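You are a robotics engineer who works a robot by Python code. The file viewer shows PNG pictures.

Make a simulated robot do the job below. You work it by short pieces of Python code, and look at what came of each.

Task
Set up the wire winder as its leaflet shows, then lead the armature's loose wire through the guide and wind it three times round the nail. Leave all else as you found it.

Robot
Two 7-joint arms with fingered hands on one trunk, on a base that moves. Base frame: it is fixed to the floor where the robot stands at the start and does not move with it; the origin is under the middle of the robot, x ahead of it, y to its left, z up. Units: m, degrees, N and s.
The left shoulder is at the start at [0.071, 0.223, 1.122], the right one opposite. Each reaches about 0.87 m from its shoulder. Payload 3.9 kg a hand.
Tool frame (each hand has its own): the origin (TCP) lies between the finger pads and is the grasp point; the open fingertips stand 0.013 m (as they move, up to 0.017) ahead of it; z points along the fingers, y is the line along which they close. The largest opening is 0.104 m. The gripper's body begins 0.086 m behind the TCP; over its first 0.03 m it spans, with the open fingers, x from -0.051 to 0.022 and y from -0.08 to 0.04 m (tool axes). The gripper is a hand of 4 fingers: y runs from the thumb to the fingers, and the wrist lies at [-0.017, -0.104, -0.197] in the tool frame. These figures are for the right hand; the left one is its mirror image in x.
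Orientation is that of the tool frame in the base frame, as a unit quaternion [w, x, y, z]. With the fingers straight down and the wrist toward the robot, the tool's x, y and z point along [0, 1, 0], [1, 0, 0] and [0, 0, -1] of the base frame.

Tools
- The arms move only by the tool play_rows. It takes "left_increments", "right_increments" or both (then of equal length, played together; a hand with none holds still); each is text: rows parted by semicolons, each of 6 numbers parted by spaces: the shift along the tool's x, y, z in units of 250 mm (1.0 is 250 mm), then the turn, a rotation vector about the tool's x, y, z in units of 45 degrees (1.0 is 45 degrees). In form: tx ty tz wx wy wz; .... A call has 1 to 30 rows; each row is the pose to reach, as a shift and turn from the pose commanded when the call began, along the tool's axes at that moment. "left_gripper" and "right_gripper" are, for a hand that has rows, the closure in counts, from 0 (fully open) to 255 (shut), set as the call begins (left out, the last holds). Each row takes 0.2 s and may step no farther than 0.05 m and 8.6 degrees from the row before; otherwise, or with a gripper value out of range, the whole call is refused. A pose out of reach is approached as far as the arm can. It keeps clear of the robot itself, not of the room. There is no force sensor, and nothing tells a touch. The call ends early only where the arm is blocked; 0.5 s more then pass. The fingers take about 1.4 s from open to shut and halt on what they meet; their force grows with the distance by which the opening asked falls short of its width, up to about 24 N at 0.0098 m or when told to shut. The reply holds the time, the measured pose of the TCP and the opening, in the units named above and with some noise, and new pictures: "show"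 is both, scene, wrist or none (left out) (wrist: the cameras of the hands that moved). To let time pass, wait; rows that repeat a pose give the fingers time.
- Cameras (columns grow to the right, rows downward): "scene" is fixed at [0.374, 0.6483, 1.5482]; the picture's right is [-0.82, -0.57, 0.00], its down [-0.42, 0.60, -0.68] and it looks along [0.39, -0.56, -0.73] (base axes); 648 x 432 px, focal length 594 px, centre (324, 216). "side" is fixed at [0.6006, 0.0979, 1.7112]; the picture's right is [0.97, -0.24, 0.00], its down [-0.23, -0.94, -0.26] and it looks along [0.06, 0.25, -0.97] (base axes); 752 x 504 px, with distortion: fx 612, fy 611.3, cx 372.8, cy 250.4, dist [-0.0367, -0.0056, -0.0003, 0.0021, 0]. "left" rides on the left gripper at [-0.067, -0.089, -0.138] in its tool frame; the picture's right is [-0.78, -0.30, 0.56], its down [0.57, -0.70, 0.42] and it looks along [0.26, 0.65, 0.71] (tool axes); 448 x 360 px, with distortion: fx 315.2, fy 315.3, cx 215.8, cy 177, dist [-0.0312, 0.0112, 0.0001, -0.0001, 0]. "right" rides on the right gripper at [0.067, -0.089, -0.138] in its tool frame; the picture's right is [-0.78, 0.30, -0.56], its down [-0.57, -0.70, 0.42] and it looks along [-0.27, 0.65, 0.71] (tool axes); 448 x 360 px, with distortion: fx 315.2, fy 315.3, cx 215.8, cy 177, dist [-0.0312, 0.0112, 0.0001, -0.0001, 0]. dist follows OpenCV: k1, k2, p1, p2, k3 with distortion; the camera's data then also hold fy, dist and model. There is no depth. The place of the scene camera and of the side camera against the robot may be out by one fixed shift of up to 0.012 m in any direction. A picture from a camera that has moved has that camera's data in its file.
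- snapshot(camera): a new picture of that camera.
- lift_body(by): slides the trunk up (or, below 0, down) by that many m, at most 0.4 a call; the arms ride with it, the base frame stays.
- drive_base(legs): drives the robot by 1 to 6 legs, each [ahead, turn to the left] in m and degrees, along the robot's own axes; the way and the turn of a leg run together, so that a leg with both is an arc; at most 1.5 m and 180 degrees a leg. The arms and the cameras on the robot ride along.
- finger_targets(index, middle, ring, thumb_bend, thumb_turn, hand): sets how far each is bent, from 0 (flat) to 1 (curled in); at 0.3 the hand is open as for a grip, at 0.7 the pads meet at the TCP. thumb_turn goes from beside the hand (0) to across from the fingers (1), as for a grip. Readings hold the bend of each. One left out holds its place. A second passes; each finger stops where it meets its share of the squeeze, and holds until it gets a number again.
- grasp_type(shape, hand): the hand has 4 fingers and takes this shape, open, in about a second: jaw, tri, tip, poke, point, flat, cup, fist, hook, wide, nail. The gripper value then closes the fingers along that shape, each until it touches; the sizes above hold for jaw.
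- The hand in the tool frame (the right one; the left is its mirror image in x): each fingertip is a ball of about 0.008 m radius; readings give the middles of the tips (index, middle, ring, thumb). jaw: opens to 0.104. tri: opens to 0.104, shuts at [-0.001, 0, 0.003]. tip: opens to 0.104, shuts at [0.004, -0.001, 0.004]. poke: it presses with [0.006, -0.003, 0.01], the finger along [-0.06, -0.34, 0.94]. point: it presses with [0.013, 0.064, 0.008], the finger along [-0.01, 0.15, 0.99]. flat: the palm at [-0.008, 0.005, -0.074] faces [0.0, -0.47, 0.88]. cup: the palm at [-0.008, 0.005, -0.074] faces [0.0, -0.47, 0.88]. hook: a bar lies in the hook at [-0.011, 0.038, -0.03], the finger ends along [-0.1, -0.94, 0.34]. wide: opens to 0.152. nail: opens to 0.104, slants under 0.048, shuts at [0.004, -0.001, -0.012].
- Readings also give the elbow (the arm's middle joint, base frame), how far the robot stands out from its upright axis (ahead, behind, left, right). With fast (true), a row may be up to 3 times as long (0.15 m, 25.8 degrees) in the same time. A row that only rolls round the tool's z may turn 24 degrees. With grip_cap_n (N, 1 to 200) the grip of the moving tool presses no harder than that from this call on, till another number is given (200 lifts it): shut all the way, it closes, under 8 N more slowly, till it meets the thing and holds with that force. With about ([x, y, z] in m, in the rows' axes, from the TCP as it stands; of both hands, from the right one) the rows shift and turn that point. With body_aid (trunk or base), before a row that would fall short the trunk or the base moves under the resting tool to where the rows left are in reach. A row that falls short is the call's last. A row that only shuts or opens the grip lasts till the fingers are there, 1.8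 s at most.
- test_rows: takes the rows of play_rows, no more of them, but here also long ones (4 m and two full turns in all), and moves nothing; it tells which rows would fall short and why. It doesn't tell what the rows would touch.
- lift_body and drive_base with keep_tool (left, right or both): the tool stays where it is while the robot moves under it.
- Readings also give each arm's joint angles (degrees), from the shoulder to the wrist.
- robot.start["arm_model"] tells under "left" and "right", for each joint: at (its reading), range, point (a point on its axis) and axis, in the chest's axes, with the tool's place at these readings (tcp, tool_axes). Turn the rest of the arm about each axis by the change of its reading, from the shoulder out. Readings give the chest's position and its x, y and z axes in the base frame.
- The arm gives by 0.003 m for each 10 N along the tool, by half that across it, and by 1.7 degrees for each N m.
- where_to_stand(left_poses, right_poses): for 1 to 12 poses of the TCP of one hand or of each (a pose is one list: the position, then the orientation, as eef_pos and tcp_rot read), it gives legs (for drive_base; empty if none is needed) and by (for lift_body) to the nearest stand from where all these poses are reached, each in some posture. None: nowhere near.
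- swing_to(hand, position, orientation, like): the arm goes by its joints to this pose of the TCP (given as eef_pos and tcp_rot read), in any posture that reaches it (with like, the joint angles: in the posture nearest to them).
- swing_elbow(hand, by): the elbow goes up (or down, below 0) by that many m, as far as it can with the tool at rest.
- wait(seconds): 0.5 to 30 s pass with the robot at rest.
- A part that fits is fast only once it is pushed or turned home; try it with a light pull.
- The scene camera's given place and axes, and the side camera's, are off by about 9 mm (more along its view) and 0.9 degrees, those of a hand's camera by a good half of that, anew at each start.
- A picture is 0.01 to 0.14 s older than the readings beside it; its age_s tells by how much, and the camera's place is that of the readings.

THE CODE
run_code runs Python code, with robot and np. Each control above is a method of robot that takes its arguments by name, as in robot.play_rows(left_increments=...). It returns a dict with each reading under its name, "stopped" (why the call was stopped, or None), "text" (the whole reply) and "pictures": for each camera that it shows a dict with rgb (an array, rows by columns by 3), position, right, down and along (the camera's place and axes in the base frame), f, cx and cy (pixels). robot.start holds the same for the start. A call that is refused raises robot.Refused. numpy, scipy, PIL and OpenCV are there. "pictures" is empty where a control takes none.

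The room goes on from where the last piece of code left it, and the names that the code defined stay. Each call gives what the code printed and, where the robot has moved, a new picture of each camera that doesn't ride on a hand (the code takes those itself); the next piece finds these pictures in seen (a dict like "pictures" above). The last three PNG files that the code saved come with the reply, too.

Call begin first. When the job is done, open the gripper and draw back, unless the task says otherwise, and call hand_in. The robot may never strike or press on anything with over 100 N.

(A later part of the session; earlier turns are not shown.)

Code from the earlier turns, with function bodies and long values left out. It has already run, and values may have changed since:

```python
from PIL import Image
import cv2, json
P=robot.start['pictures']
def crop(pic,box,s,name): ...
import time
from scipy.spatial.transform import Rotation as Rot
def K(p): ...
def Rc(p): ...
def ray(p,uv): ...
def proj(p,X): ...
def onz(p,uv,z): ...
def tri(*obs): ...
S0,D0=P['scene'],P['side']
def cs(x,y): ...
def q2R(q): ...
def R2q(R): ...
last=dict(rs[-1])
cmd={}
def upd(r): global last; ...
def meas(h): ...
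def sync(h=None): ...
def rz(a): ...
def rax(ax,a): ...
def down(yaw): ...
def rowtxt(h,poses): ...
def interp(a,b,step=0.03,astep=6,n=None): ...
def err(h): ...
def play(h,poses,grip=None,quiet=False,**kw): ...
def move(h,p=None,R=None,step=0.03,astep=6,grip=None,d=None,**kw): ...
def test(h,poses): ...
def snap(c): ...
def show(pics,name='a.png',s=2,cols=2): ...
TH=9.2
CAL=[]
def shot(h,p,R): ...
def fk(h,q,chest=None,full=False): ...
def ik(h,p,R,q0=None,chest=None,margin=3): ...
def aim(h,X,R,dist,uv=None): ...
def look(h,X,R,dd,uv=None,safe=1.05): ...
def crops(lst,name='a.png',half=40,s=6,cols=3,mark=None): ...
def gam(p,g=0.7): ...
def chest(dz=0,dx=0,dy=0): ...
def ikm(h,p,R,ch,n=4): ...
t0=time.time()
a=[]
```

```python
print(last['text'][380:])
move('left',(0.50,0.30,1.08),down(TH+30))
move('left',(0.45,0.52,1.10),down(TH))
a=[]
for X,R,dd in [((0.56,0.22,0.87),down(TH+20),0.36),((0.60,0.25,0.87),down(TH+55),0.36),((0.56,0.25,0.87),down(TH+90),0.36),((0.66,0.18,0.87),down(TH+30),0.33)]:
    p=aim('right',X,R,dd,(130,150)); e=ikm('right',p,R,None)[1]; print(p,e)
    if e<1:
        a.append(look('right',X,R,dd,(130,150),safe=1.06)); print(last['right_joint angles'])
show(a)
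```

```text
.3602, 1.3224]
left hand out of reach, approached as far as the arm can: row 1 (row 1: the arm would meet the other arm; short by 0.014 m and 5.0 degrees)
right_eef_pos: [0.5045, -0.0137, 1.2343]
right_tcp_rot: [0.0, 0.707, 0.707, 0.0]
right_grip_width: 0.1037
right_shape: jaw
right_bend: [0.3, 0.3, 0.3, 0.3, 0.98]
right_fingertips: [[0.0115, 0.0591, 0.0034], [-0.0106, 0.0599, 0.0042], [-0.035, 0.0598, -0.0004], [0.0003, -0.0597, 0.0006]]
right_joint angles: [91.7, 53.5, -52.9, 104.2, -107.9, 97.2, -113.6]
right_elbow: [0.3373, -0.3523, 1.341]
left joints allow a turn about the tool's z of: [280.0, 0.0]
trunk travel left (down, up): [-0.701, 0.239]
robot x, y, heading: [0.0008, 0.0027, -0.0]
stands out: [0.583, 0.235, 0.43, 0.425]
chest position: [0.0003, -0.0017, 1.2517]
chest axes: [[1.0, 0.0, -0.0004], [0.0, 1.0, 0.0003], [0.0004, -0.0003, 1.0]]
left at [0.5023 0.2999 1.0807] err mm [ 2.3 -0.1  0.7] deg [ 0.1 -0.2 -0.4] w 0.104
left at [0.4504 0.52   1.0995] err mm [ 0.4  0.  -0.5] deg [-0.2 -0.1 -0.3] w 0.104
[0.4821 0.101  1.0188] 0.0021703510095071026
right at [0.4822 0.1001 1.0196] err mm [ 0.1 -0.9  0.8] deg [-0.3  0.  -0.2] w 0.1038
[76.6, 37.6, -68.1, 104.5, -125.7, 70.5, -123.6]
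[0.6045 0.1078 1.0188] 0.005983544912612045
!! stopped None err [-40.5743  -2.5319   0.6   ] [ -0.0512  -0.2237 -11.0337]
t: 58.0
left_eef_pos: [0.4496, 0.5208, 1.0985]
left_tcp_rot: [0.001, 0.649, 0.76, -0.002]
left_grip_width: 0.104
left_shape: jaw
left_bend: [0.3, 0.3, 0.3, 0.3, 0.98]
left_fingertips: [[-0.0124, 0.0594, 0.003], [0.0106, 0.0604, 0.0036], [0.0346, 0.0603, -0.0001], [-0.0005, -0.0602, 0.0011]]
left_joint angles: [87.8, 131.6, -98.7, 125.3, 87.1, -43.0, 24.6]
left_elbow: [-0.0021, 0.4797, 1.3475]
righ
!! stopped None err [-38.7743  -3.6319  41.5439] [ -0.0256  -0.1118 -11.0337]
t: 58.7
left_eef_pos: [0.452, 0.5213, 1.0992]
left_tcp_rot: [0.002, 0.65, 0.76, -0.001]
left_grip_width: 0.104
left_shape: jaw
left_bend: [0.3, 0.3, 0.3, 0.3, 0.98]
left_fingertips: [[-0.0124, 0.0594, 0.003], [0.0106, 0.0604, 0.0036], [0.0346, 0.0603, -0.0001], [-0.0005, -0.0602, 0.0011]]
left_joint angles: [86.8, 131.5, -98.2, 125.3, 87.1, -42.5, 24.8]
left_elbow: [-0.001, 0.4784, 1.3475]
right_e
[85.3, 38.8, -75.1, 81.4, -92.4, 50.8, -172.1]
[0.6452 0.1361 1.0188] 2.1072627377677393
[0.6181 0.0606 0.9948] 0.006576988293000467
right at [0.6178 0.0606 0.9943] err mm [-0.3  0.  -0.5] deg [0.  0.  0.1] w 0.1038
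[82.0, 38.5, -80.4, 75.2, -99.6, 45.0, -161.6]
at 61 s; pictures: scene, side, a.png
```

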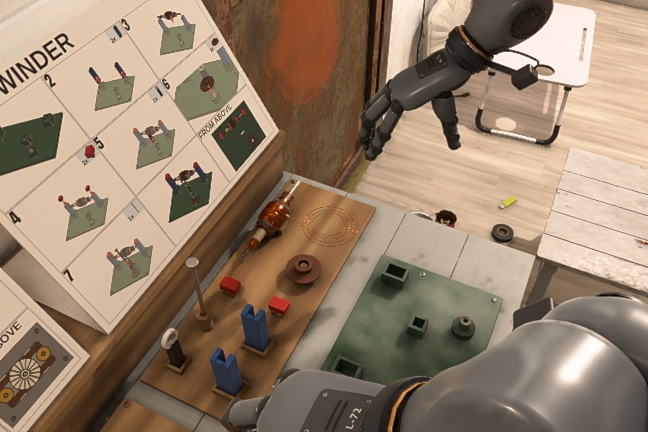

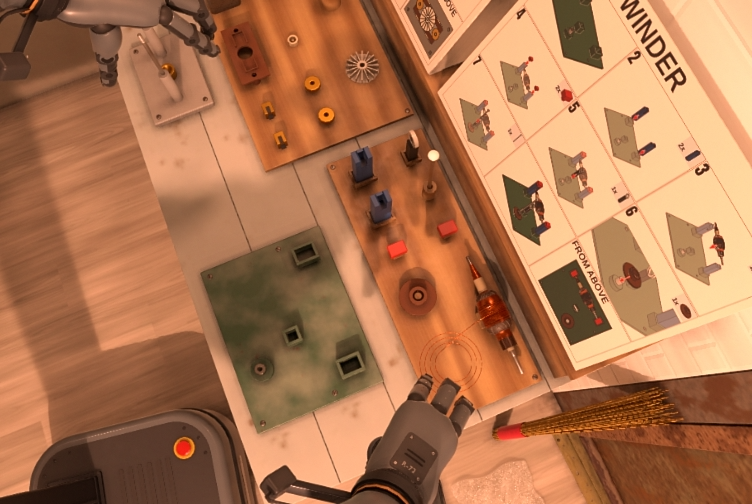

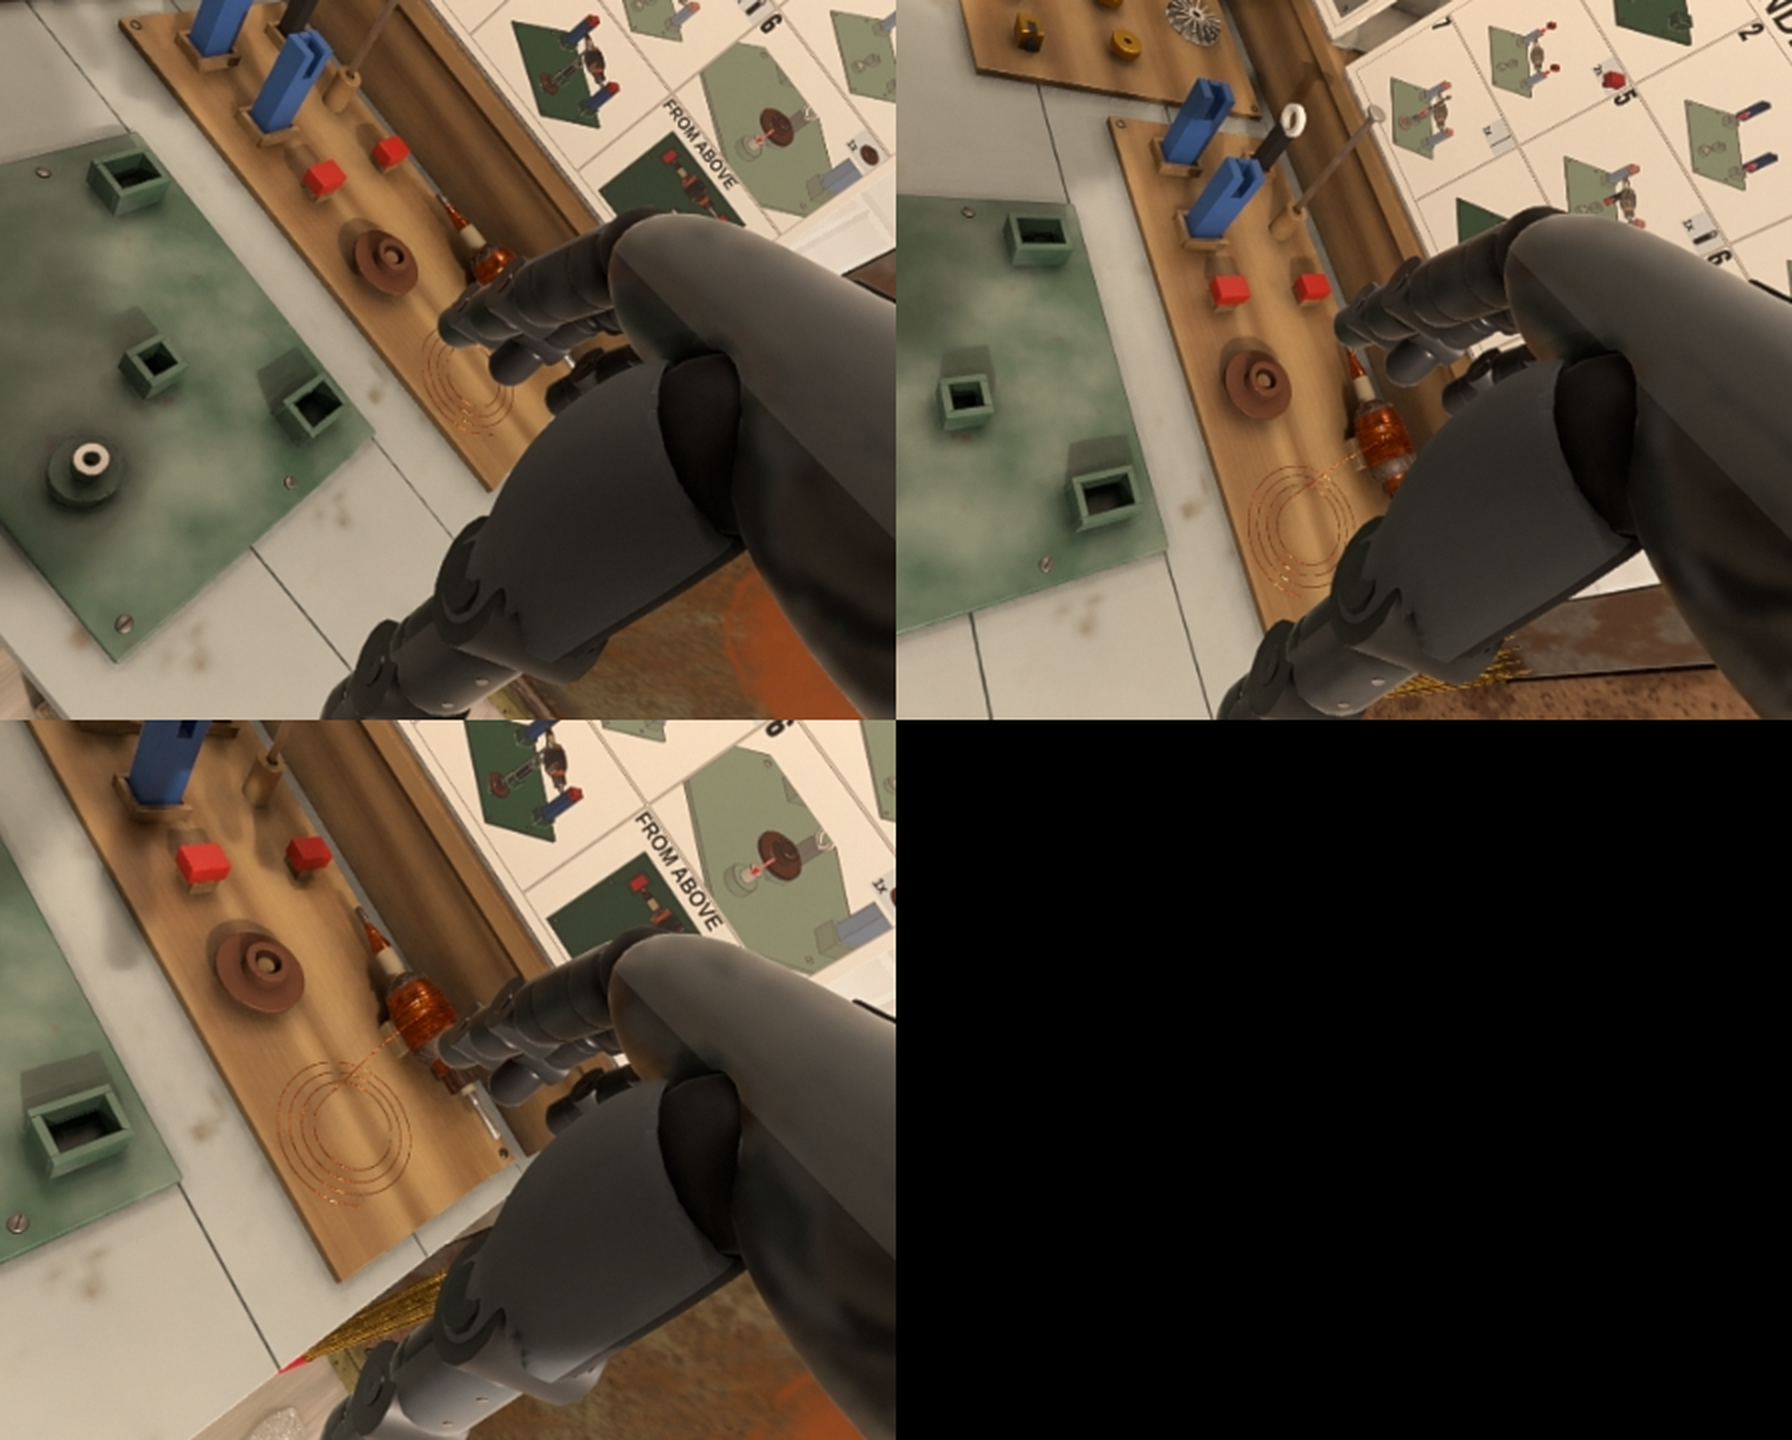

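```python
S0['cam']='scene';D0['cam']='side';P['left']['cam']='left';P['right']['cam']='right'
S1=dict(seen['scene'],cam='scene');D1=dict(seen['side'],cam='side')
ALL=CAL+[P['left'],P['right'],S0,D0]
DELTA={c:np.zeros(6) for c in('left','right','scene','side')}
def cal(p,D=None):
    if p.get('cal') and D is None: return p
    d=DELTA[p['cam']] if D is None else D
    R=Rc(p); R2=Rot.from_rotvec(d[3:]).as_matrix().T@R
    q=dict(p); q['position']=np.array(p['position'])+R.T@d[:3]; q['right'],q['down'],q['along']=R2; q['cal']=True; return q
def gray(p): return cv2.cvtColor(np.asarray(p['rgb'],dtype=np.uint8),cv2.COLOR_RGB2GRAY).astype(np.float32)
def rect(p,X,e1,e2,half,res,img=None):
    n=int(half/res); a=np.arange(-n,n+1)*res; A,B=np.meshgrid(a,a)
    pts=np.array(X)+A[...,None]*e1+B[...,None]*e2
    uv=fproj(p,pts.reshape(-1,3)).reshape(len(a),len(a),2).astype(np.float32)
    im=gray(p) if img is None else img
    ok=uv[...,0].min()>0 and uv[...,1].min()>0 and uv[...,0].max()<im.shape[1]-1 and uv[...,1].max()<im.shape[0]-1
    return cv2.remap(im,uv[...,0],uv[...,1],cv2.INTER_CUBIC,borderMode=cv2.BORDER_REPLICATE),ok
def fproj(p,X):
    c=(X-p['position'])@Rc(p).T; z=np.maximum(c[:,2],1e-3); x=c[:,0]/z;y=c[:,1]/z; k=p.get('dist',np.zeros(5)); r2=np.minimum(x*x+y*y,3)
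    f=1+k[0]*r2+k[1]*r2*r2
    xd=x*f+2*k[2]*x*y+k[3]*(r2+2*x*x); yd=y*f+k[2]*(r2+2*y*y)+2*k[3]*x*y
    return np.c_[p['f']*xd+p['cx'],p.get('fy',p['f'])*yd+p['cy']]
U=rz(TH)[:,0];V=rz(TH)[:,1];Z=np.array([0,0,1.])
l0=np.array([0.7898,0.4898,0.9505]); le1=np.array([0.8543,0.0861,0.952])-l0; le1/=np.linalg.norm(le1)
w=np.array([0.9582,0.2401,1.1721])-l0; le2=w-le1*(w@le1); le2/=np.linalg.norm(le2); print(le2)
LM=[]
cD=D0
# flat landmarks seen in side picture
for uv in [cs(70,582),cs(309,486),cs(506,989),cs(255,1096),cs(500,200),cs(1208,933),cs(762,4)]:
    LM.append(dict(X=onz(cD,uv,0.857),e1=U,e2=V,half=0.006,res=0.0003))
for uv in [cs(708,884),cs(575,1055)]: LM.append(dict(X=onz(cD,uv,0.85),e1=U,e2=V,half=0.016,res=0.0006))
LM.append(dict(X=np.array([0.4658,0.1901,0.8804]),e1=U,e2=V,half=0.007,res=0.0003))
for X in [(0.518,0.2245,0.8756),(0.5848,0.1677,0.8779),onz(cD,cs(402,498),0.877)]: pass
# leaflet corners
n=np.cross(le1,le2); Xc=l0+le1*0.2+le2*0.16
im,ok=rect(cD,Xc,le1,le2,0.21,0.001)
for f in cv2.goodFeaturesToTrack(im,90,0.02,16,blockSize=9)[:,0]:
    a,b=(f-210)*0.001
    if abs(a)<0.19 and -0.145<b<0.15: LM.append(dict(X=Xc+a*le1+b*le2,e1=le1,e2=le2,half=0.013,res=0.0005))
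print(len(LM))
GR=[gray(p) for p in ALL]
def match(search,thr):
    obs=[]; C=[cal(p) for p in ALL]
    for j,L in enumerate(LM):
        ref,ok=rect(C[-1],L['X'],L['e1'],L['e2'],L['half'],L['res'],GR[-1])
        if not ok: continue
        if j<10:
            pass
        o=[(len(ALL)-1,j,fproj(C[-1],L['X'][None])[0])]
        for i,p in enumerate(C[:-1]):
            uv=fproj(p,L['X'][None])[0]
            if not(8<uv[0]<GR[i].shape[1]-8 and 8<uv[1]<GR[i].shape[0]-8): continue
            im,ok=rect(p,L['X'],L['e1'],L['e2'],L['half']+search,L['res'],GR[i])
            m=cv2.matchTemplate(im,ref,cv2.TM_CCOEFF_NORMED); _,v,_,(x,y)=cv2.minMaxLoc(m)
            if v<(thr if j>=10 else 0.6) or x in(0,m.shape[1]-1) or y in(0,m.shape[0]-1): continue
            dx=0.5*(m[y,x-1]-m[y,x+1])/(m[y,x-1]-2*m[y,x]+m[y,x+1]); dy=0.5*(m[y-1,x]-m[y+1,x])/(m[y-1,x]-2*m[y,x]+m[y+1,x])
            c=(m.shape[0]-1)/2; Xm=L['X']+(x+dx-c)*L['res']*L['e1']+(y+dy-c)*L['res']*L['e2']
            o.append((i,j,fproj(p,Xm[None])[0]))
        if len(o)>=3: obs+=o
    return obs
from scipy.sparse import lil_matrix
CN=['left','right','scene','side']
def BA(obs,sp=0.0003,sr=0.05):
    js=sorted({o[1] for o in obs}); jm={j:k for k,j in enumerate(js)}; N=len(ALL)
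    x0=np.r_[np.concatenate([DELTA[c] for c in CN]),np.zeros(6*N),np.concatenate([LM[j]['X'] for j in js])]
    by=[[o for o in obs if o[0]==i] for i in range(N)]
    idx=[np.array([jm[o[1]] for o in b],int) for b in by]; uvs=[np.array([o[2] for o in b]) for b in by]
    def f(x):
        X=x[24+6*N:].reshape(-1,3); r=[]
        for i,p in enumerate(ALL):
            if len(idx[i])==0: continue
            k=CN.index(p['cam']); r.append(((fproj(cal(p,x[6*k:6*k+6]+x[24+6*i:30+6*i]),X[idx[i]])-uvs[i])/0.3).ravel())
        r.append(x[:24]/np.tile([.008]*3+[np.radians(.8)]*3,4)); r.append(x[24:24+6*N]/np.tile([sp]*3+[np.radians(sr)]*3,N))
        return np.concatenate(r)
    M=2*len(obs)+24+6*N; J=lil_matrix((M,len(x0))); r=0
    for i,p in enumerate(ALL):
        k=CN.index(p['cam'])
        for j in idx[i]:
            J[r:r+2,6*k:6*k+6]=1;J[r:r+2,24+6*i:30+6*i]=1;J[r:r+2,24+6*N+3*j:27+6*N+3*j]=1;r+=2
    for a in range(24+6*N): J[r+a,a]=1
    from scipy.optimize._numdiff import approx_derivative
    x=x0.copy()
    for it in range(12):
        rr=f(x); Jm=approx_derivative(f,x,method='2-point',abs_step=1e-6,sparsity=J).toarray()
        w=np.ones(M); n2=2*len(obs); e=np.repeat(np.hypot(rr[:n2:2],rr[1:n2:2]),2); c=[30,10,5,3,2][min(it,4)]; w[:n2]=1/(1+(e/c)**2)
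        H=Jm.T@(Jm*w[:,None])+np.eye(len(x))*1e-3; x=x-np.linalg.solve(H,Jm.T@(w*rr))
    rr=f(x); e=np.hypot(rr[:n2:2],rr[1:n2:2])*0.3; sd=np.sqrt(np.diag(np.linalg.inv(H)))
    print('obs',len(obs),'median px',np.median(e),'>1px',(e>1).mean(),[len(i) for i in idx])
    for k,c in enumerate(CN):
        DELTA[c]=x[6*k:6*k+6]; print(c,np.round(DELTA[c][:3]*1000,1),np.round(np.degrees(DELTA[c][3:]),2),'sd',np.round(sd[6*k:6*k+3]*1000,1))
    for j in js: LM[j]['X']=x[24+6*N+3*jm[j]:27+6*N+3*jm[j]]
    return x[24:24+6*N].reshape(N,6)
t0=time.time()
pp=BA(match(0.022,0.8)); print(time.time()-t0)
pp=BA(match(0.005,0.8)); pp=BA(match(0.003,0.8)); print(np.round(pp[:,:3]*1000,1).T)
for L in LM[:10]: print(L['X'])
```

```text
[0.4919 0.0818 0.8668]
87
obs 420 median px 0.06511882508871211 >1px 0.04285714285714286 [12, 24, 16, 8, 25, 41, 45, 22, 8, 5, 0, 7, 19, 12, 2, 7, 2, 2, 2, 7, 1, 74, 79]
left [0.7 3.3 0.3] [0.01 0.51 0.13] sd [0.6 0.5 0.6]
right [-2.1 -3.1 16.6] [-0.68 -1.58 -0.63] sd [2.7 1.8 1.3]
scene [ 7.7 15.5 -3.5] [-0.09  0.25  0.36] sd [1.5 1.2 0.8]
side [-5.7 10.6  5.2] [-0.3  -0.14  0.55] sd [1.1 1.1 0.9]
3.751164674758911
obs 458 median px 0.062338244318522223 >1px 0.008733624454148471 [14, 25, 18, 11, 31, 40, 44, 26, 10, 8, 2, 16, 22, 12, 3, 7, 2, 2, 2, 9, 2, 75, 77]
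left [1.4 3.1 0.3] [-0.08  0.45  0.15] sd [0.6 0.5 0.6]
right [-3.9 -3.3 16.5] [-0.56 -1.32 -1.09] sd [2.  1.5 1.2]
scene [ 8.  15.5 -3.6] [-0.12  0.24  0.36] sd [1.3 1.2 0.8]
side [-4.9 11.6  5. ] [-0.25 -0.21  0.51] sd [1.1 1.  0.9]
obs 455 median px 0.0658293447894294 >1px 0.004395604395604396 [14, 25, 18, 11, 31, 40, 44, 26, 10, 8, 2, 16, 22, 12, 3, 7, 2, 1, 2, 8, 1, 75, 77]
left [1.5 3.1 0.4] [-0.08  0.44  0.14] sd [0.6 0.5 0.6]
right [-4.4 -2.6 17.5] [-0.5  -1.31 -1.06] sd [2.  1.5 1.1]
scene [ 8.1 15.6 -3.6] [-0.12  0.23  0.35] sd [1.3 1.1 0.8]
side [-4.9 11.8  5. ] [-0.24 -0.21  0.5 ] sd [1.1 1.  0.9]
[[-0.   0.3 -0.2 -0.4 -0.1  0.2 -0.5  0.4  0.1 -0.2 -0.   0.3  0.3 -0.3  0.4 -0.1 -0.1  0.2 -0.1 -0.3  0.   0.  -0. ]
 [ 0.2  0.  -0.1 -0.1  0.2 -0.4  0.1 -0.4  0.3  0.2 -0.3  0.1 -0.   0.2  0.2 -0.  -0.3  0.2  0.1 -0.3  0.   0.   0. ]
 [ 0.1  0.2  0.2  0.1  0.3 -0.3  0.1 -0.1 -0.3  0.  -0.1 -0.2  0.4 -0.4 -0.1  0.2  0.   0.  -0.  -0.1  0.  -0.   0. ]]
[0.4026 0.337  0.8222]
[0.5087 0.3532 0.8236]
[0.5413 0.1285 0.8239]
[0.4355 0.1124 0.8244]
[0.6181 0.4587 0.827 ]
[0.8199 0.0798 0.8292]
[0.7546 0.5222 0.8278]
[0.631  0.148  0.8193]
[0.5635 0.0957 0.8193]
[0.4497 0.182  0.8506]
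at 61 s; pictures: none, as the robot has not moved
```

```python
print(tri((CAL[9],((1716-896)/2,440/2)),(CAL[14],(806/2,(1215-720)/2)),(CAL[12],(735/2,211/2)),(CAL[13],((1550-896)/2,154/2))))
print(tri(*[(cal(a),b) for a,b in[(CAL[9],((1716-896)/2-.25,440/2-.25)),(CAL[14],(806/2-.25,(1215-720)/2-.25)),(CAL[12],(735/2-.25,211/2-.25)),(CAL[13],((1550-896)/2-.25,154/2-.25))]]))
print('right nominal',tri((CAL[16],(290/2,482/2)),(CAL[17],((1046-896)/2,564/2)),(CAL[18],(17/2,(1223-720)/2))))
DELTA['right']=np.zeros(6)
cD=cal(D0)
for uv in [cs(678,952),cs(872,1103),cs(245,1135),cs(38,568),cs(445,398),cs(480,188)]: print(onz(cD,uv,0.823))
# rim landmarks + plate texture
for uv in [cs(360,789),cs(560,892),cs(402,498)]:
    X=onz(cD,uv,0.846); LM.append(dict(X=X,e1=U,e2=V,half=0.017,res=0.0004))
for uv in [cs(200,650),cs(250,800),cs(450,700),cs(400,930),cs(300,600),cs(330,1020)]:
    LM.append(dict(X=onz(cD,uv,0.823),e1=U,e2=V,half=0.025,res=0.001))
for uv in [cs(678,952),cs(872,1103),cs(432,1056),cs(215,492),cs(480,188),cs(265,215)]:
    LM.append(dict(X=onz(cD,uv,0.823),e1=U,e2=V,half=0.012,res=0.0005))
pp=BA(match(0.012,0.8)); pp=BA(match(0.004,0.8)); pp=BA(match(0.003,0.8)); print(np.round(pp[:,:3]*1000,1).T)
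for L in LM[:10]+LM[87:]: print(L['X'])
```

```text
(array([0.5438, 0.1304, 0.8363]), [2.3, 1.5, 0.9, 0.6])
(array([0.542 , 0.1284, 0.8269]), [1.2, 0.4, 0.7, 0.5])
right nominal (array([0.5442, 0.126 , 0.8248]), [0.1, 1.1, 1.5])
[0.6127 0.1255 0.823 ]
[0.6723 0.0495 0.823 ]
[0.4283 0.0985 0.823 ]
[0.39   0.3463 0.823 ]
[0.5743 0.3767 0.823 ]
[0.6111 0.4677 0.823 ]
obs 671 median px 0.08199128088777219 >1px 0.05514157973174367 [16, 26, 21, 19, 33, 40, 44, 31, 11, 14, 7, 27, 32, 21, 16, 18, 36, 47, 18, 14, 8, 81, 91]
left [1.3 2.7 0.4] [-0.13  0.46  0.16] sd [0.5 0.4 0.6]
right [-0.1 -3.6 -1.7] [-0.31 -0.17 -0.06] sd [0.6 0.7 0.7]
scene [ 8.4 15.4 -3.6] [-0.14  0.21  0.38] sd [1.1 1.1 0.7]
side [-4.1 12.1  4.7] [-0.22 -0.27  0.5 ] sd [0.9 0.9 0.9]
obs 660 median px 0.08579212920753237 >1px 0.03484848484848485 [16, 25, 21, 18, 33, 40, 44, 30, 11, 13, 7, 26, 32, 19, 14, 17, 35, 47, 19, 13, 8, 81, 91]
left [1.2 2.7 0.4] [-0.11  0.47  0.16] sd [0.5 0.4 0.6]
right [ 0.  -3.8 -1.8] [-0.32 -0.17 -0.06] sd [0.6 0.7 0.6]
scene [ 8.3 15.3 -3.6] [-0.14  0.22  0.38] sd [1.1 1.1 0.7]
side [-4.  12.1  4.7] [-0.22 -0.28  0.51] sd [0.9 0.9 0.9]
obs 646 median px 0.08576932455585148 >1px 0.018575851393188854 [15, 25, 21, 18, 33, 40, 44, 30, 10, 12, 6, 25, 32, 17, 12, 16, 34, 46, 19, 13, 8, 80, 90]
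left [1.2 2.7 0.3] [-0.11  0.46  0.16] sd [0.5 0.5 0.6]
right [ 0.1 -3.8 -1.8] [-0.31 -0.17 -0.06] sd [0.6 0.7 0.7]
scene [ 8.4 15.  -3.6] [-0.15  0.21  0.37] sd [1.1 1.1 0.7]
side [-4.  12.1  4.7] [-0.22 -0.28  0.5 ] sd [0.9 0.9 0.8]
[[-0.1  0.3 -0.2 -0.5 -0.   0.3 -0.4  0.5  0.1 -0.3  0.1  0.3  0.4 -0.3  0.6 -0.3 -0.1 -0.1  0.1 -0.4  0.1  0.  -0. ]
 [ 0.2  0.1 -0.1 -0.1  0.3 -0.4  0.2 -0.4  0.4  0.1 -0.3  0.1  0.   0.3  0.2  0.   0.2  0.1 -0.3 -0.5  0.   0.   0. ]
 [ 0.2  0.2  0.1  0.2  0.2 -0.3  0.2 -0.1 -0.3  0.3 -0.2 -0.3  0.5 -0.6 -0.1  0.  -0.1 -0.   0.2 -0.1 -0.  -0.   0. ]]
[0.4026 0.337  0.8222]
[0.5082 0.3543 0.8251]
[0.5411 0.1283 0.8241]
[0.4355 0.1124 0.8244]
[0.6179 0.4593 0.8277]
[0.8201 0.0794 0.8283]
[0.7553 0.5234 0.8281]
[0.6307 0.1472 0.8197]
[0.5644 0.0955 0.8198]
[0.4498 0.1817 0.8513]
[0.5043 0.218  0.8454]
[0.573  0.1588 0.8455]
[0.5478 0.3315 0.8457]
[0.45   0.2946 0.823 ]
[0.4542 0.2309 0.8276]
[0.5472 0.2475 0.8265]
[0.5061 0.1608 0.8263]
[0.4944 0.3032 0.8259]
[0.4724 0.138  0.8256]
[0.6122 0.1253 0.8208]
[0.6723 0.0485 0.8218]
[0.5055 0.1077 0.8226]
[0.4676 0.3613 0.821 ]
[0.6113 0.471  0.8137]
[0.5152 0.4775 0.8243]
at 61 s; pictures: none, as the robot has not moved
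```

```python
TH=8.3; U=rz(TH)[:,0];V=rz(TH)[:,1]
def W(u,v,z): return U*u+V*v+Z*z
def T(X): X=np.array(X); return np.stack([X@U,X@V,X@Z],-1)
CC=[cal(p,DELTA[p['cam']]+pp[i]) for i,p in enumerate(ALL)]
snap0=snap
def snap(c): return cal(snap0(c))
for k in (9,87,88,89): print(T(LM[k]['X']))
from PIL import ImageDraw
def ortho(p,c,half=0.02,px=400,e1=None,e2=None,g=0.75,grid=0.005,label=''):
    # default: top view, picture right = -v, picture up = +u
    e1=-V if e1 is None else e1; e2=-U if e2 is None else e2
    a=(np.arange(px)+.5-px/2)*2*half/px; A,B=np.meshgrid(a,a); pts=np.array(c)+A[...,None]*e1+B[...,None]*e2
    uv=fproj(p,pts.reshape(-1,3)).reshape(px,px,2).astype(np.float32)
    im=cv2.remap(gam(p,g)['rgb'],uv[...,0],uv[...,1],cv2.INTER_CUBIC)
    if grid:
        n=int(half/grid)
        for i in range(-n,n+1):
            for j in range(-n,n+1):
                x=int(px/2+i*grid/half*px/2);y=int(px/2+j*grid/half*px/2)
                cv2.circle(im,(x,y),2 if i==j==0 else 1,(255,255,0) if i==0 or j==0 else (0,255,255),-1)
    if label: cv2.putText(im,label,(5,15),0,0.5,(255,255,255),1)
    return im
ims=[]
for c,ids in [(LM[88]['X'],(9,14,17,18)),(LM[89]['X'],(10,12,13,16)),(LM[87]['X'],(9,11,14,16))]:
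    ims+=[ortho(CC[i],c,label=str(i)) for i in ids]
show(ims,'a.png',1,4)
```

```text
[0.4713 0.1148 0.8513]
[0.5305 0.1429 0.8454]
[0.5899 0.0744 0.8455]
[0.5899 0.249  0.8457]
at 61 s; pictures: a.png
```

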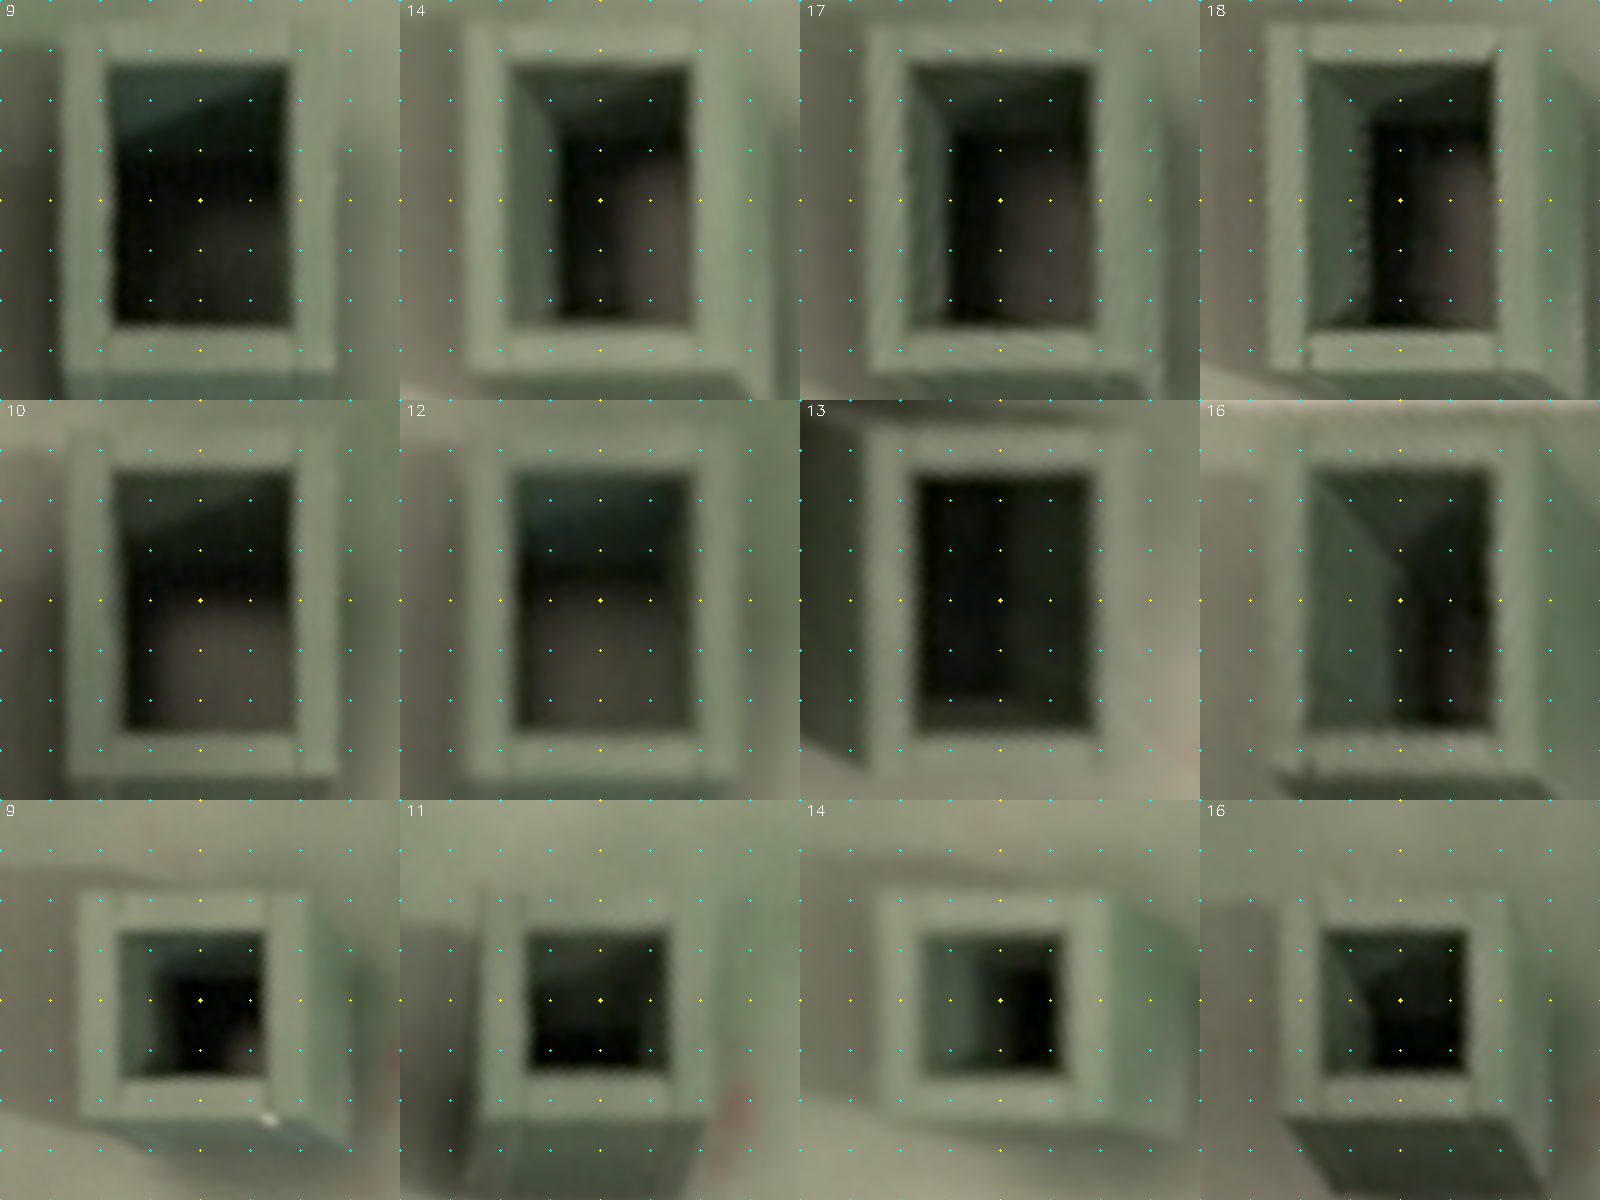

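```python
SOCKR=np.array([0.5902,0.0744,0.8455]);SOCKL=np.array([0.5898,0.2486,0.8455]);SOCKG=np.array([0.5302,0.1436,0.8454])
def px(o,x,y,s=9): return (o[0]+x/s-.5,o[1]+y/s-.5)
for nm,a,b,c in [('FR',(200,45),(255,126),(345,247)),('FL',(55,148),(145,204),(303,155)),('NL',(160,375),(240,356),(152,212)),('NR',(312,268),(357,281),(195,307))]:
    X,e=tri((CC[8],px((230,220),*a)),(CC[0],px((260,170),*b)),(CC[-1],px((334,129),*c))); print(nm,T(X),e)
X,e=tri((CC[8],(705/2,253/2)),(CC[1],((1506-896)/2,433/2)),(CC[18],(310/2,(850-720)/2))); print('cap far',T(X),e)
X,e=tri((CC[8],(810/2,367/2)),(CC[1],((1574-896)/2,548/2)),(CC[18],(203/2,(858-720)/2))); print('cap near',T(X),e)
X,e=tri((CC[8],(455/2,360/2)),(CC[10],(311/2,(894-720)/2)),(CC[17],((1293-896)/2,120/2)),(CC[14],(437/2,(801-720)/2))); print('ring',T(X),e)
X,e=tri((CC[8],(481/2,191/2)),(CC[1],((1312-896)/2,429/2)),(CC[17],((1376-896)/2,115/2)),(CC[0],(568/2,177/2))); print('nail head',T(X),e)
X,e=tri((CC[1],((1698-896)/2,478/2)),(CC[4],(586/2,468/2)),(CC[18],(267/2,(962-720)/2)),(CC[14],(704/2,(906-720)/2))); print('disc hub',T(X),e)
```

```text
FR [0.7271 0.3233 0.9111] [0.5, 0.2, 0.1]
FL [0.7271 0.3407 0.9099] [0.4, 0.2, 0.1]
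NL [0.7013 0.3397 0.9107] [0.6, 0.4, 0.7]
NR [0.7017 0.3226 0.9109] [0.8, 0.5, 0.4]
cap far [0.7948 0.2012 0.8479] [0.2, 0.6, 0.6]
cap near [0.7144 0.2013 0.8483] [0.8, 1.0, 0.7]
ring [0.7954 0.3321 0.8943] [0.2, 0.5, 0.3, 0.7]
nail head [0.7904 0.2677 0.9738] [0.3, 0.6, 0.3, 0.6]
disc hub [0.7158 0.1261 0.8498] [0.5, 0.7, 0.6, 0.9]
at 61 s; pictures: none, as the robot has not moved
```

```python
ims=[]
for c,ids in [(W(0.7143,0.3316,0.9107),(8,0,13,17)),(W(0.7143,0.2665,0.9107),(8,1,13,17)),(W(0.7144,0.2013,0.848),(8,1,13,18)),(W(0.7948,0.2012,0.848),(8,1,13,18))]:
    ims+=[ortho(CC[i],c,label=str(i),px=360,half=0.018) for i in ids]
show(ims,'a.png',1,4)
```

```text
at 61 s; pictures: a.png
```

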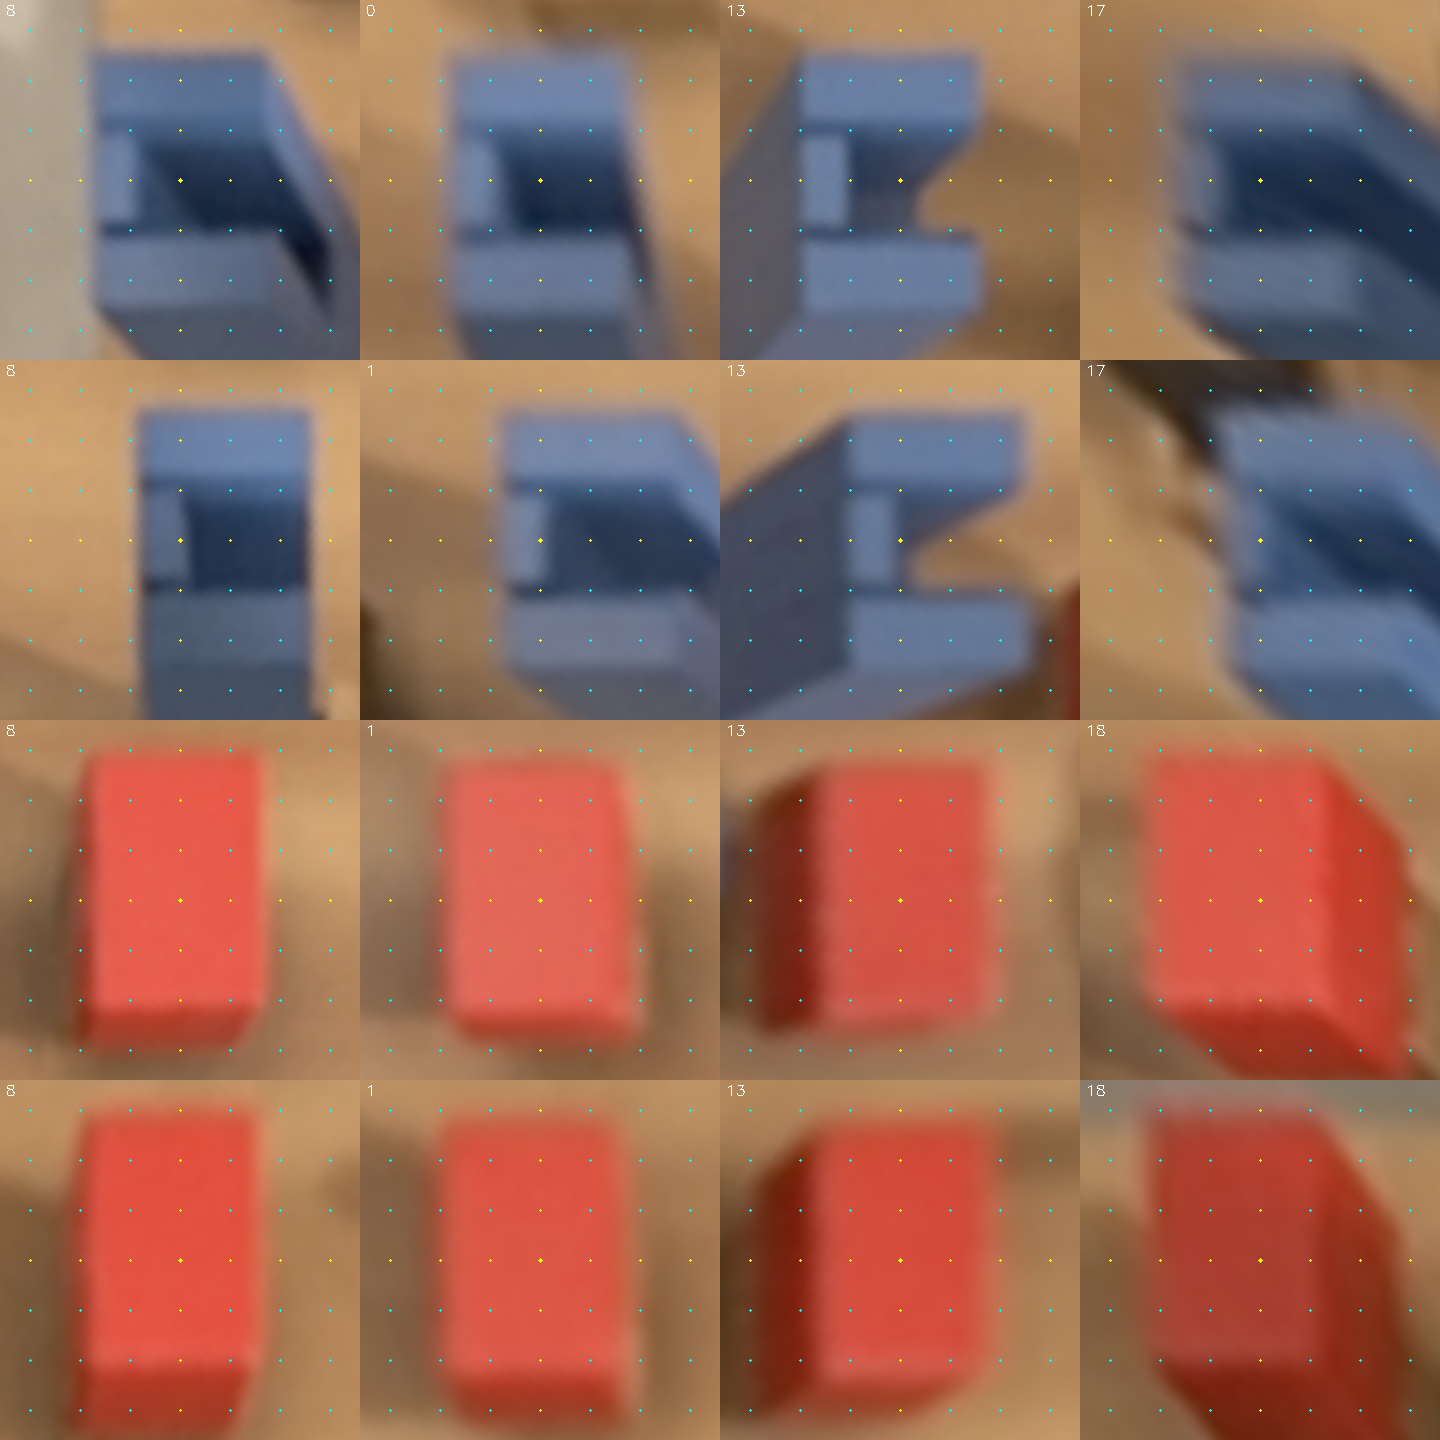

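```python
POST1=np.array([0.7141,0.3319,0.9105]);POST2=np.array([0.7144,0.2620,0.9107])
move('right',(0.55,0.0,1.12),down(TH))
q,e=ik('right',np.array([0.42,-0.28,1.12]),down(20),[20,40,0,110,-40,85,-20]); print(q,e)
r=upd(robot.swing_to(hand='right',position=[0.42,-0.28,1.12],orientation=R2q(down(20)),like=[float(x) for x in q])); sync('right'); print(r['stopped'],last['right_joint angles'])
def grip(h,g,n=2,**kw):
    r=play(h,[cmd[h]]*n,g,quiet=True,**kw); return last[h+'_grip_width'],np.array(last[h+'_fingertips'])
def shape(h,s): upd(robot.grasp_type(shape=s,hand=h))
shape('left','tri'); GT={}
for g in (0,80,120,150,180,210,235,255):
    w,f=grip('left',g); GT[g]=(w,f); print(g,w,f.tolist(),last['left_bend'])
```

```text
right at [0.55   0.     1.1204] err mm [ 0.  -0.   0.4] deg [0.1 0.2 0.1] w 0.1038
[ -23.628    86.203    36.6369  126.5529  -90.5243   66.5172 -169.    ] 5.873063273926668
None [-21.4, 84.1, 35.4, 125.8, -89.8, 68.0, -171.8]
0 0.1038 [[-0.0124, 0.0594, 0.003], [0.0106, 0.0604, 0.0036], [0.03, -0.0074, -0.0538], [-0.0005, -0.0602, 0.0011]] [0.3, 0.3, 0.95, 0.3, 0.98]
80 0.0717 [[-0.0112, 0.0421, 0.0038], [0.0109, 0.0429, 0.0038], [0.03, -0.0074, -0.0538], [0.0001, -0.045, 0.003]] [0.43, 0.43, 0.95, 0.42, 0.99]
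120 0.0547 [[-0.0094, 0.0353, 0.0041], [0.0109, 0.0344, 0.0037], [0.03, -0.0074, -0.0538], [0.0002, -0.036, 0.0035]] [0.49, 0.49, 0.95, 0.49, 1.0]
150 0.0424 [[-0.0087, 0.0291, 0.005], [0.0107, 0.0293, 0.0043], [0.03, -0.0074, -0.0538], [0.0004, -0.03, 0.0032]] [0.54, 0.54, 0.95, 0.54, 1.0]
180 0.0315 [[-0.0091, 0.0236, 0.004], [0.0111, 0.0234, 0.0043], [0.03, -0.0074, -0.0538], [-0.0002, -0.0242, 0.0035]] [0.58, 0.59, 0.95, 0.58, 1.0]
210 0.0172 [[-0.0077, 0.0169, 0.0038], [0.0108, 0.0172, 0.0044], [0.03, -0.0074, -0.0538], [-0.0002, -0.0181, 0.0028]] [0.63, 0.63, 0.95, 0.63, 1.0]
235 0.0076 [[-0.0079, 0.0113, 0.0039], [0.0107, 0.0121, 0.0038], [0.03, -0.0074, -0.0538], [-0.0001, -0.0123, 0.0037]] [0.66, 0.67, 0.95, 0.67, 1.0]
255 0.0 [[-0.0067, 0.0053, 0.0038], [0.0108, 0.0019, 0.0021], [0.0301, -0.007, -0.0579], [0.0012, -0.0019, 0.0021]] [0.7, 0.72, 0.98, 0.7, 1.0]
at 77 s; pictures: scene, side
```

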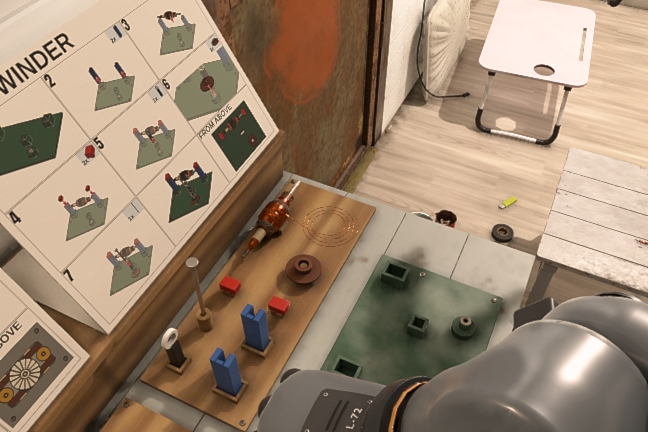

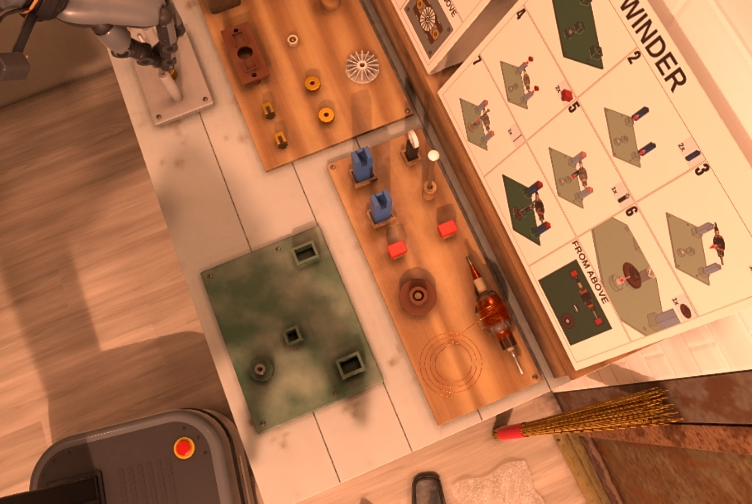

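```python
def fine(h,p,R=None,n=2,tol=0.00025,quiet=False,**kw):
    p=np.array(p,float); R=cmd[h][1] if R is None else R
    r=move(h,p,R,quiet=True,**kw)
    if r['stopped']: return r
    for i in range(n):
        e,ea=err(h)
        if np.linalg.norm(e)<tol*1000 and np.linalg.norm(ea)<0.15: break
        if np.linalg.norm(e)>5: break
        sync(h); r=play(h,[(p,R)]*2,quiet=True)
    e,ea=err(h)
    if not quiet: print(h,'uvz',T(meas(h)[0]),'err',np.round(T(e),2),np.round(ea,2),'w',last[h+'_grip_width'])
    return r
def st(h='left'):
    e,ea=err(h); print(h,'uvz',T(meas(h)[0]),'err',np.round(T(e),2),np.round(T(ea),2),'w',last[h+'_grip_width'],'tips',(np.array(last[h+'_fingertips'])[[0,1,3]]*1000).round(1).tolist())
grip('left',160)
Rm=down(TH-90)
move('left',W(0.60,0.33,1.08),down(TH-45))
q,e=ik('left',W(0.7129,0.262,0.89),Rm); print(q,e,last['left_joint angles'])
move('left',W(0.68,0.28,1.04),Rm)
fine('left',W(0.7129,0.262,0.95),Rm); print(last['left_joint angles'])
s1=snap('left'); 
def mark(p,pts,name=None,col=(0,255,0)):
    im=np.array(p['rgb'],dtype=np.uint8).copy()
    for X in pts:
        c=proj(p,X); cv2.circle(im,(int(c[0]*16),int(c[1]*16)),16,col,-1,cv2.LINE_AA,4)
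    return im
def tips(h):
    p,R=meas(h); return [p+R@np.array(t) for t in last[h+'_fingertips']]
show([mark(s1,tips('left')+[W(*POST2)])],s=2)
```

```text
left at [0.5487 0.4133 1.0794] err mm [ 2.6  0.1 -0.6] deg [ 0.3 -0.1  0. ] w 0.0368
[ 62.8039  36.8898 -31.7191  20.5835  91.1632 -84.5791 -96.1342] 6.123408173028159 [90.6, 105.4, -96.4, 106.0, 122.5, -45.6, -29.8]
left at [0.634  0.3747 1.039 ] err mm [ 1.5 -0.5 -1. ] deg [ 0.2 -0.1 -0.3] w 0.0368
left uvz [0.7149 0.262  0.9488] err [ 2.02  0.04 -1.2 ] [ 0.01 -0.11 -0.04] w 0.0372
[73.7, 44.7, -72.2, 23.0, 129.5, -84.0, -94.4]
at 87 s; pictures: scene, side, a.png
```

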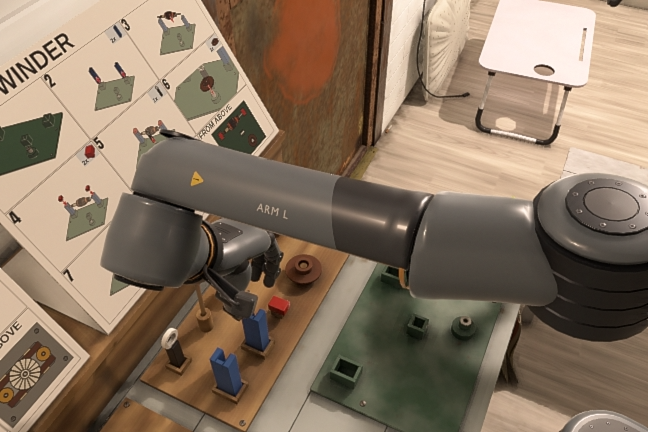

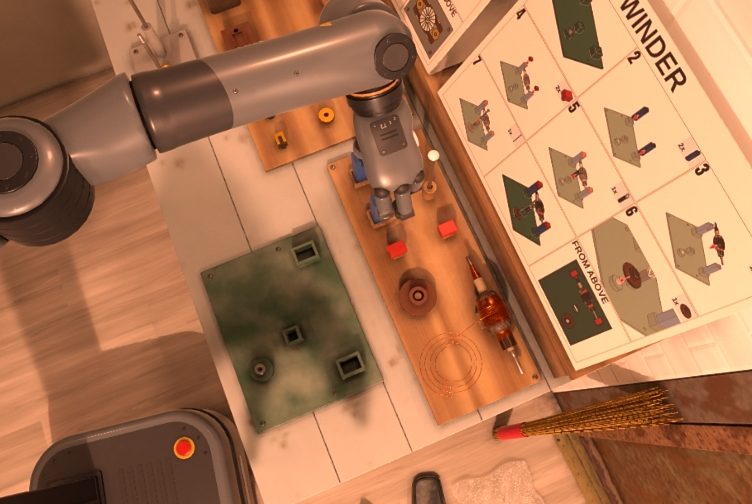

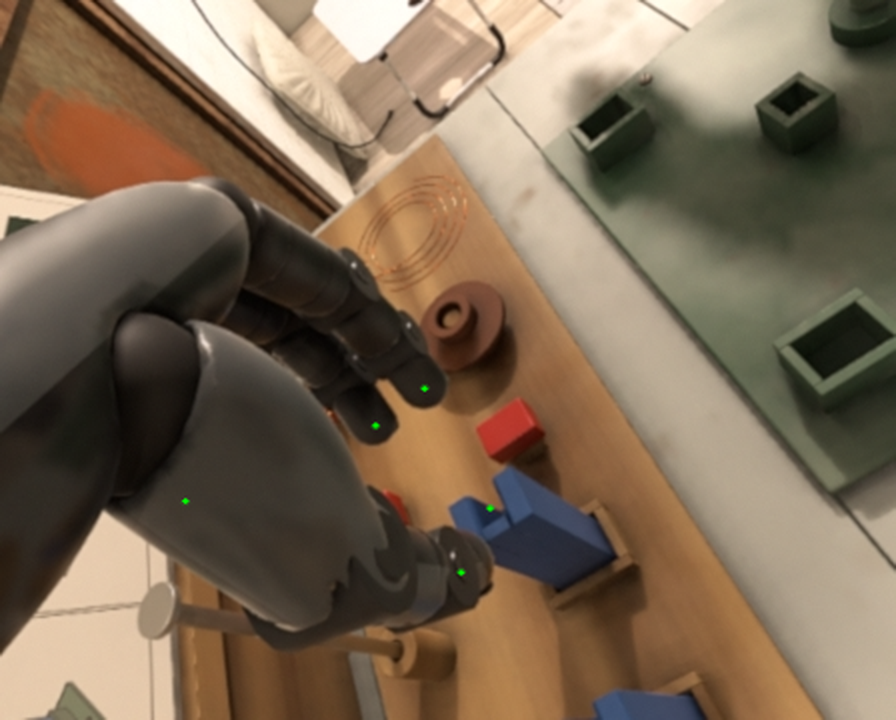

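```python
print(last['chest position'])
r=upd(robot.lift_body(by=-0.08,keep_tool='left')); print(r['stopped'],last['chest position'],last['left_joint angles']); sync(); st()
tgt=W(0.7129,0.262,0.95)
for i in range(4):
    sync('left'); play('left',[(tgt,Rm)]*2,quiet=True); st()
upd(robot.wait(seconds=1)); st()
```

```text
[0.0015, 0.0001, 1.2427]
None [-0.0006, 0.0002, 1.167] [78.9, 55.4, -75.1, 38.1, 132.4, -84.6, -85.7]
left uvz [0.7136 0.2603 0.9501] err [0. 0. 0.] [0. 0. 0.] w 0.0372 tips [[-9.0, 27.6, 3.9], [11.0, 27.1, 4.0], [-0.3, -28.6, 2.3]]
left uvz [0.7138 0.2638 0.9502] err [0.86 1.83 0.2 ] [-0.02 -0.23 -0.04] w 0.0372 tips [[-9.0, 27.6, 3.9], [11.0, 27.1, 4.0], [-0.3, -28.6, 2.3]]
left uvz [0.7121 0.261  0.949 ] err [-0.76 -0.97 -1.  ] [ 0.26  0.44 -0.15] w 0.0372 tips [[-9.0, 27.6, 3.9], [11.0, 27.1, 4.0], [-0.3, -28.6, 2.3]]
left uvz [0.7127 0.2624 0.9505] err [-0.16  0.36  0.5 ] [ 0.1  -0.24  0.3 ] w 0.0372 tips [[-9.0, 27.6, 3.9], [11.0, 27.1, 4.0], [-0.3, -28.6, 2.3]]
left uvz [0.7135 0.2606 0.9487] err [ 0.6  -1.37 -1.3 ] [-0.21  0.25 -0.15] w 0.0372 tips [[-9.0, 27.6, 3.9], [11.0, 27.1, 4.0], [-0.3, -28.6, 2.3]]
left uvz [0.7138 0.2604 0.9485] err [ 0.87 -1.61 -1.5 ] [-0.21  0.25 -0.15] w 0.0372 tips [[-9.0, 27.6, 3.9], [11.0, 27.1, 4.0], [-0.3, -28.6, 2.3]]
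at 93 s; pictures: scene, side
```

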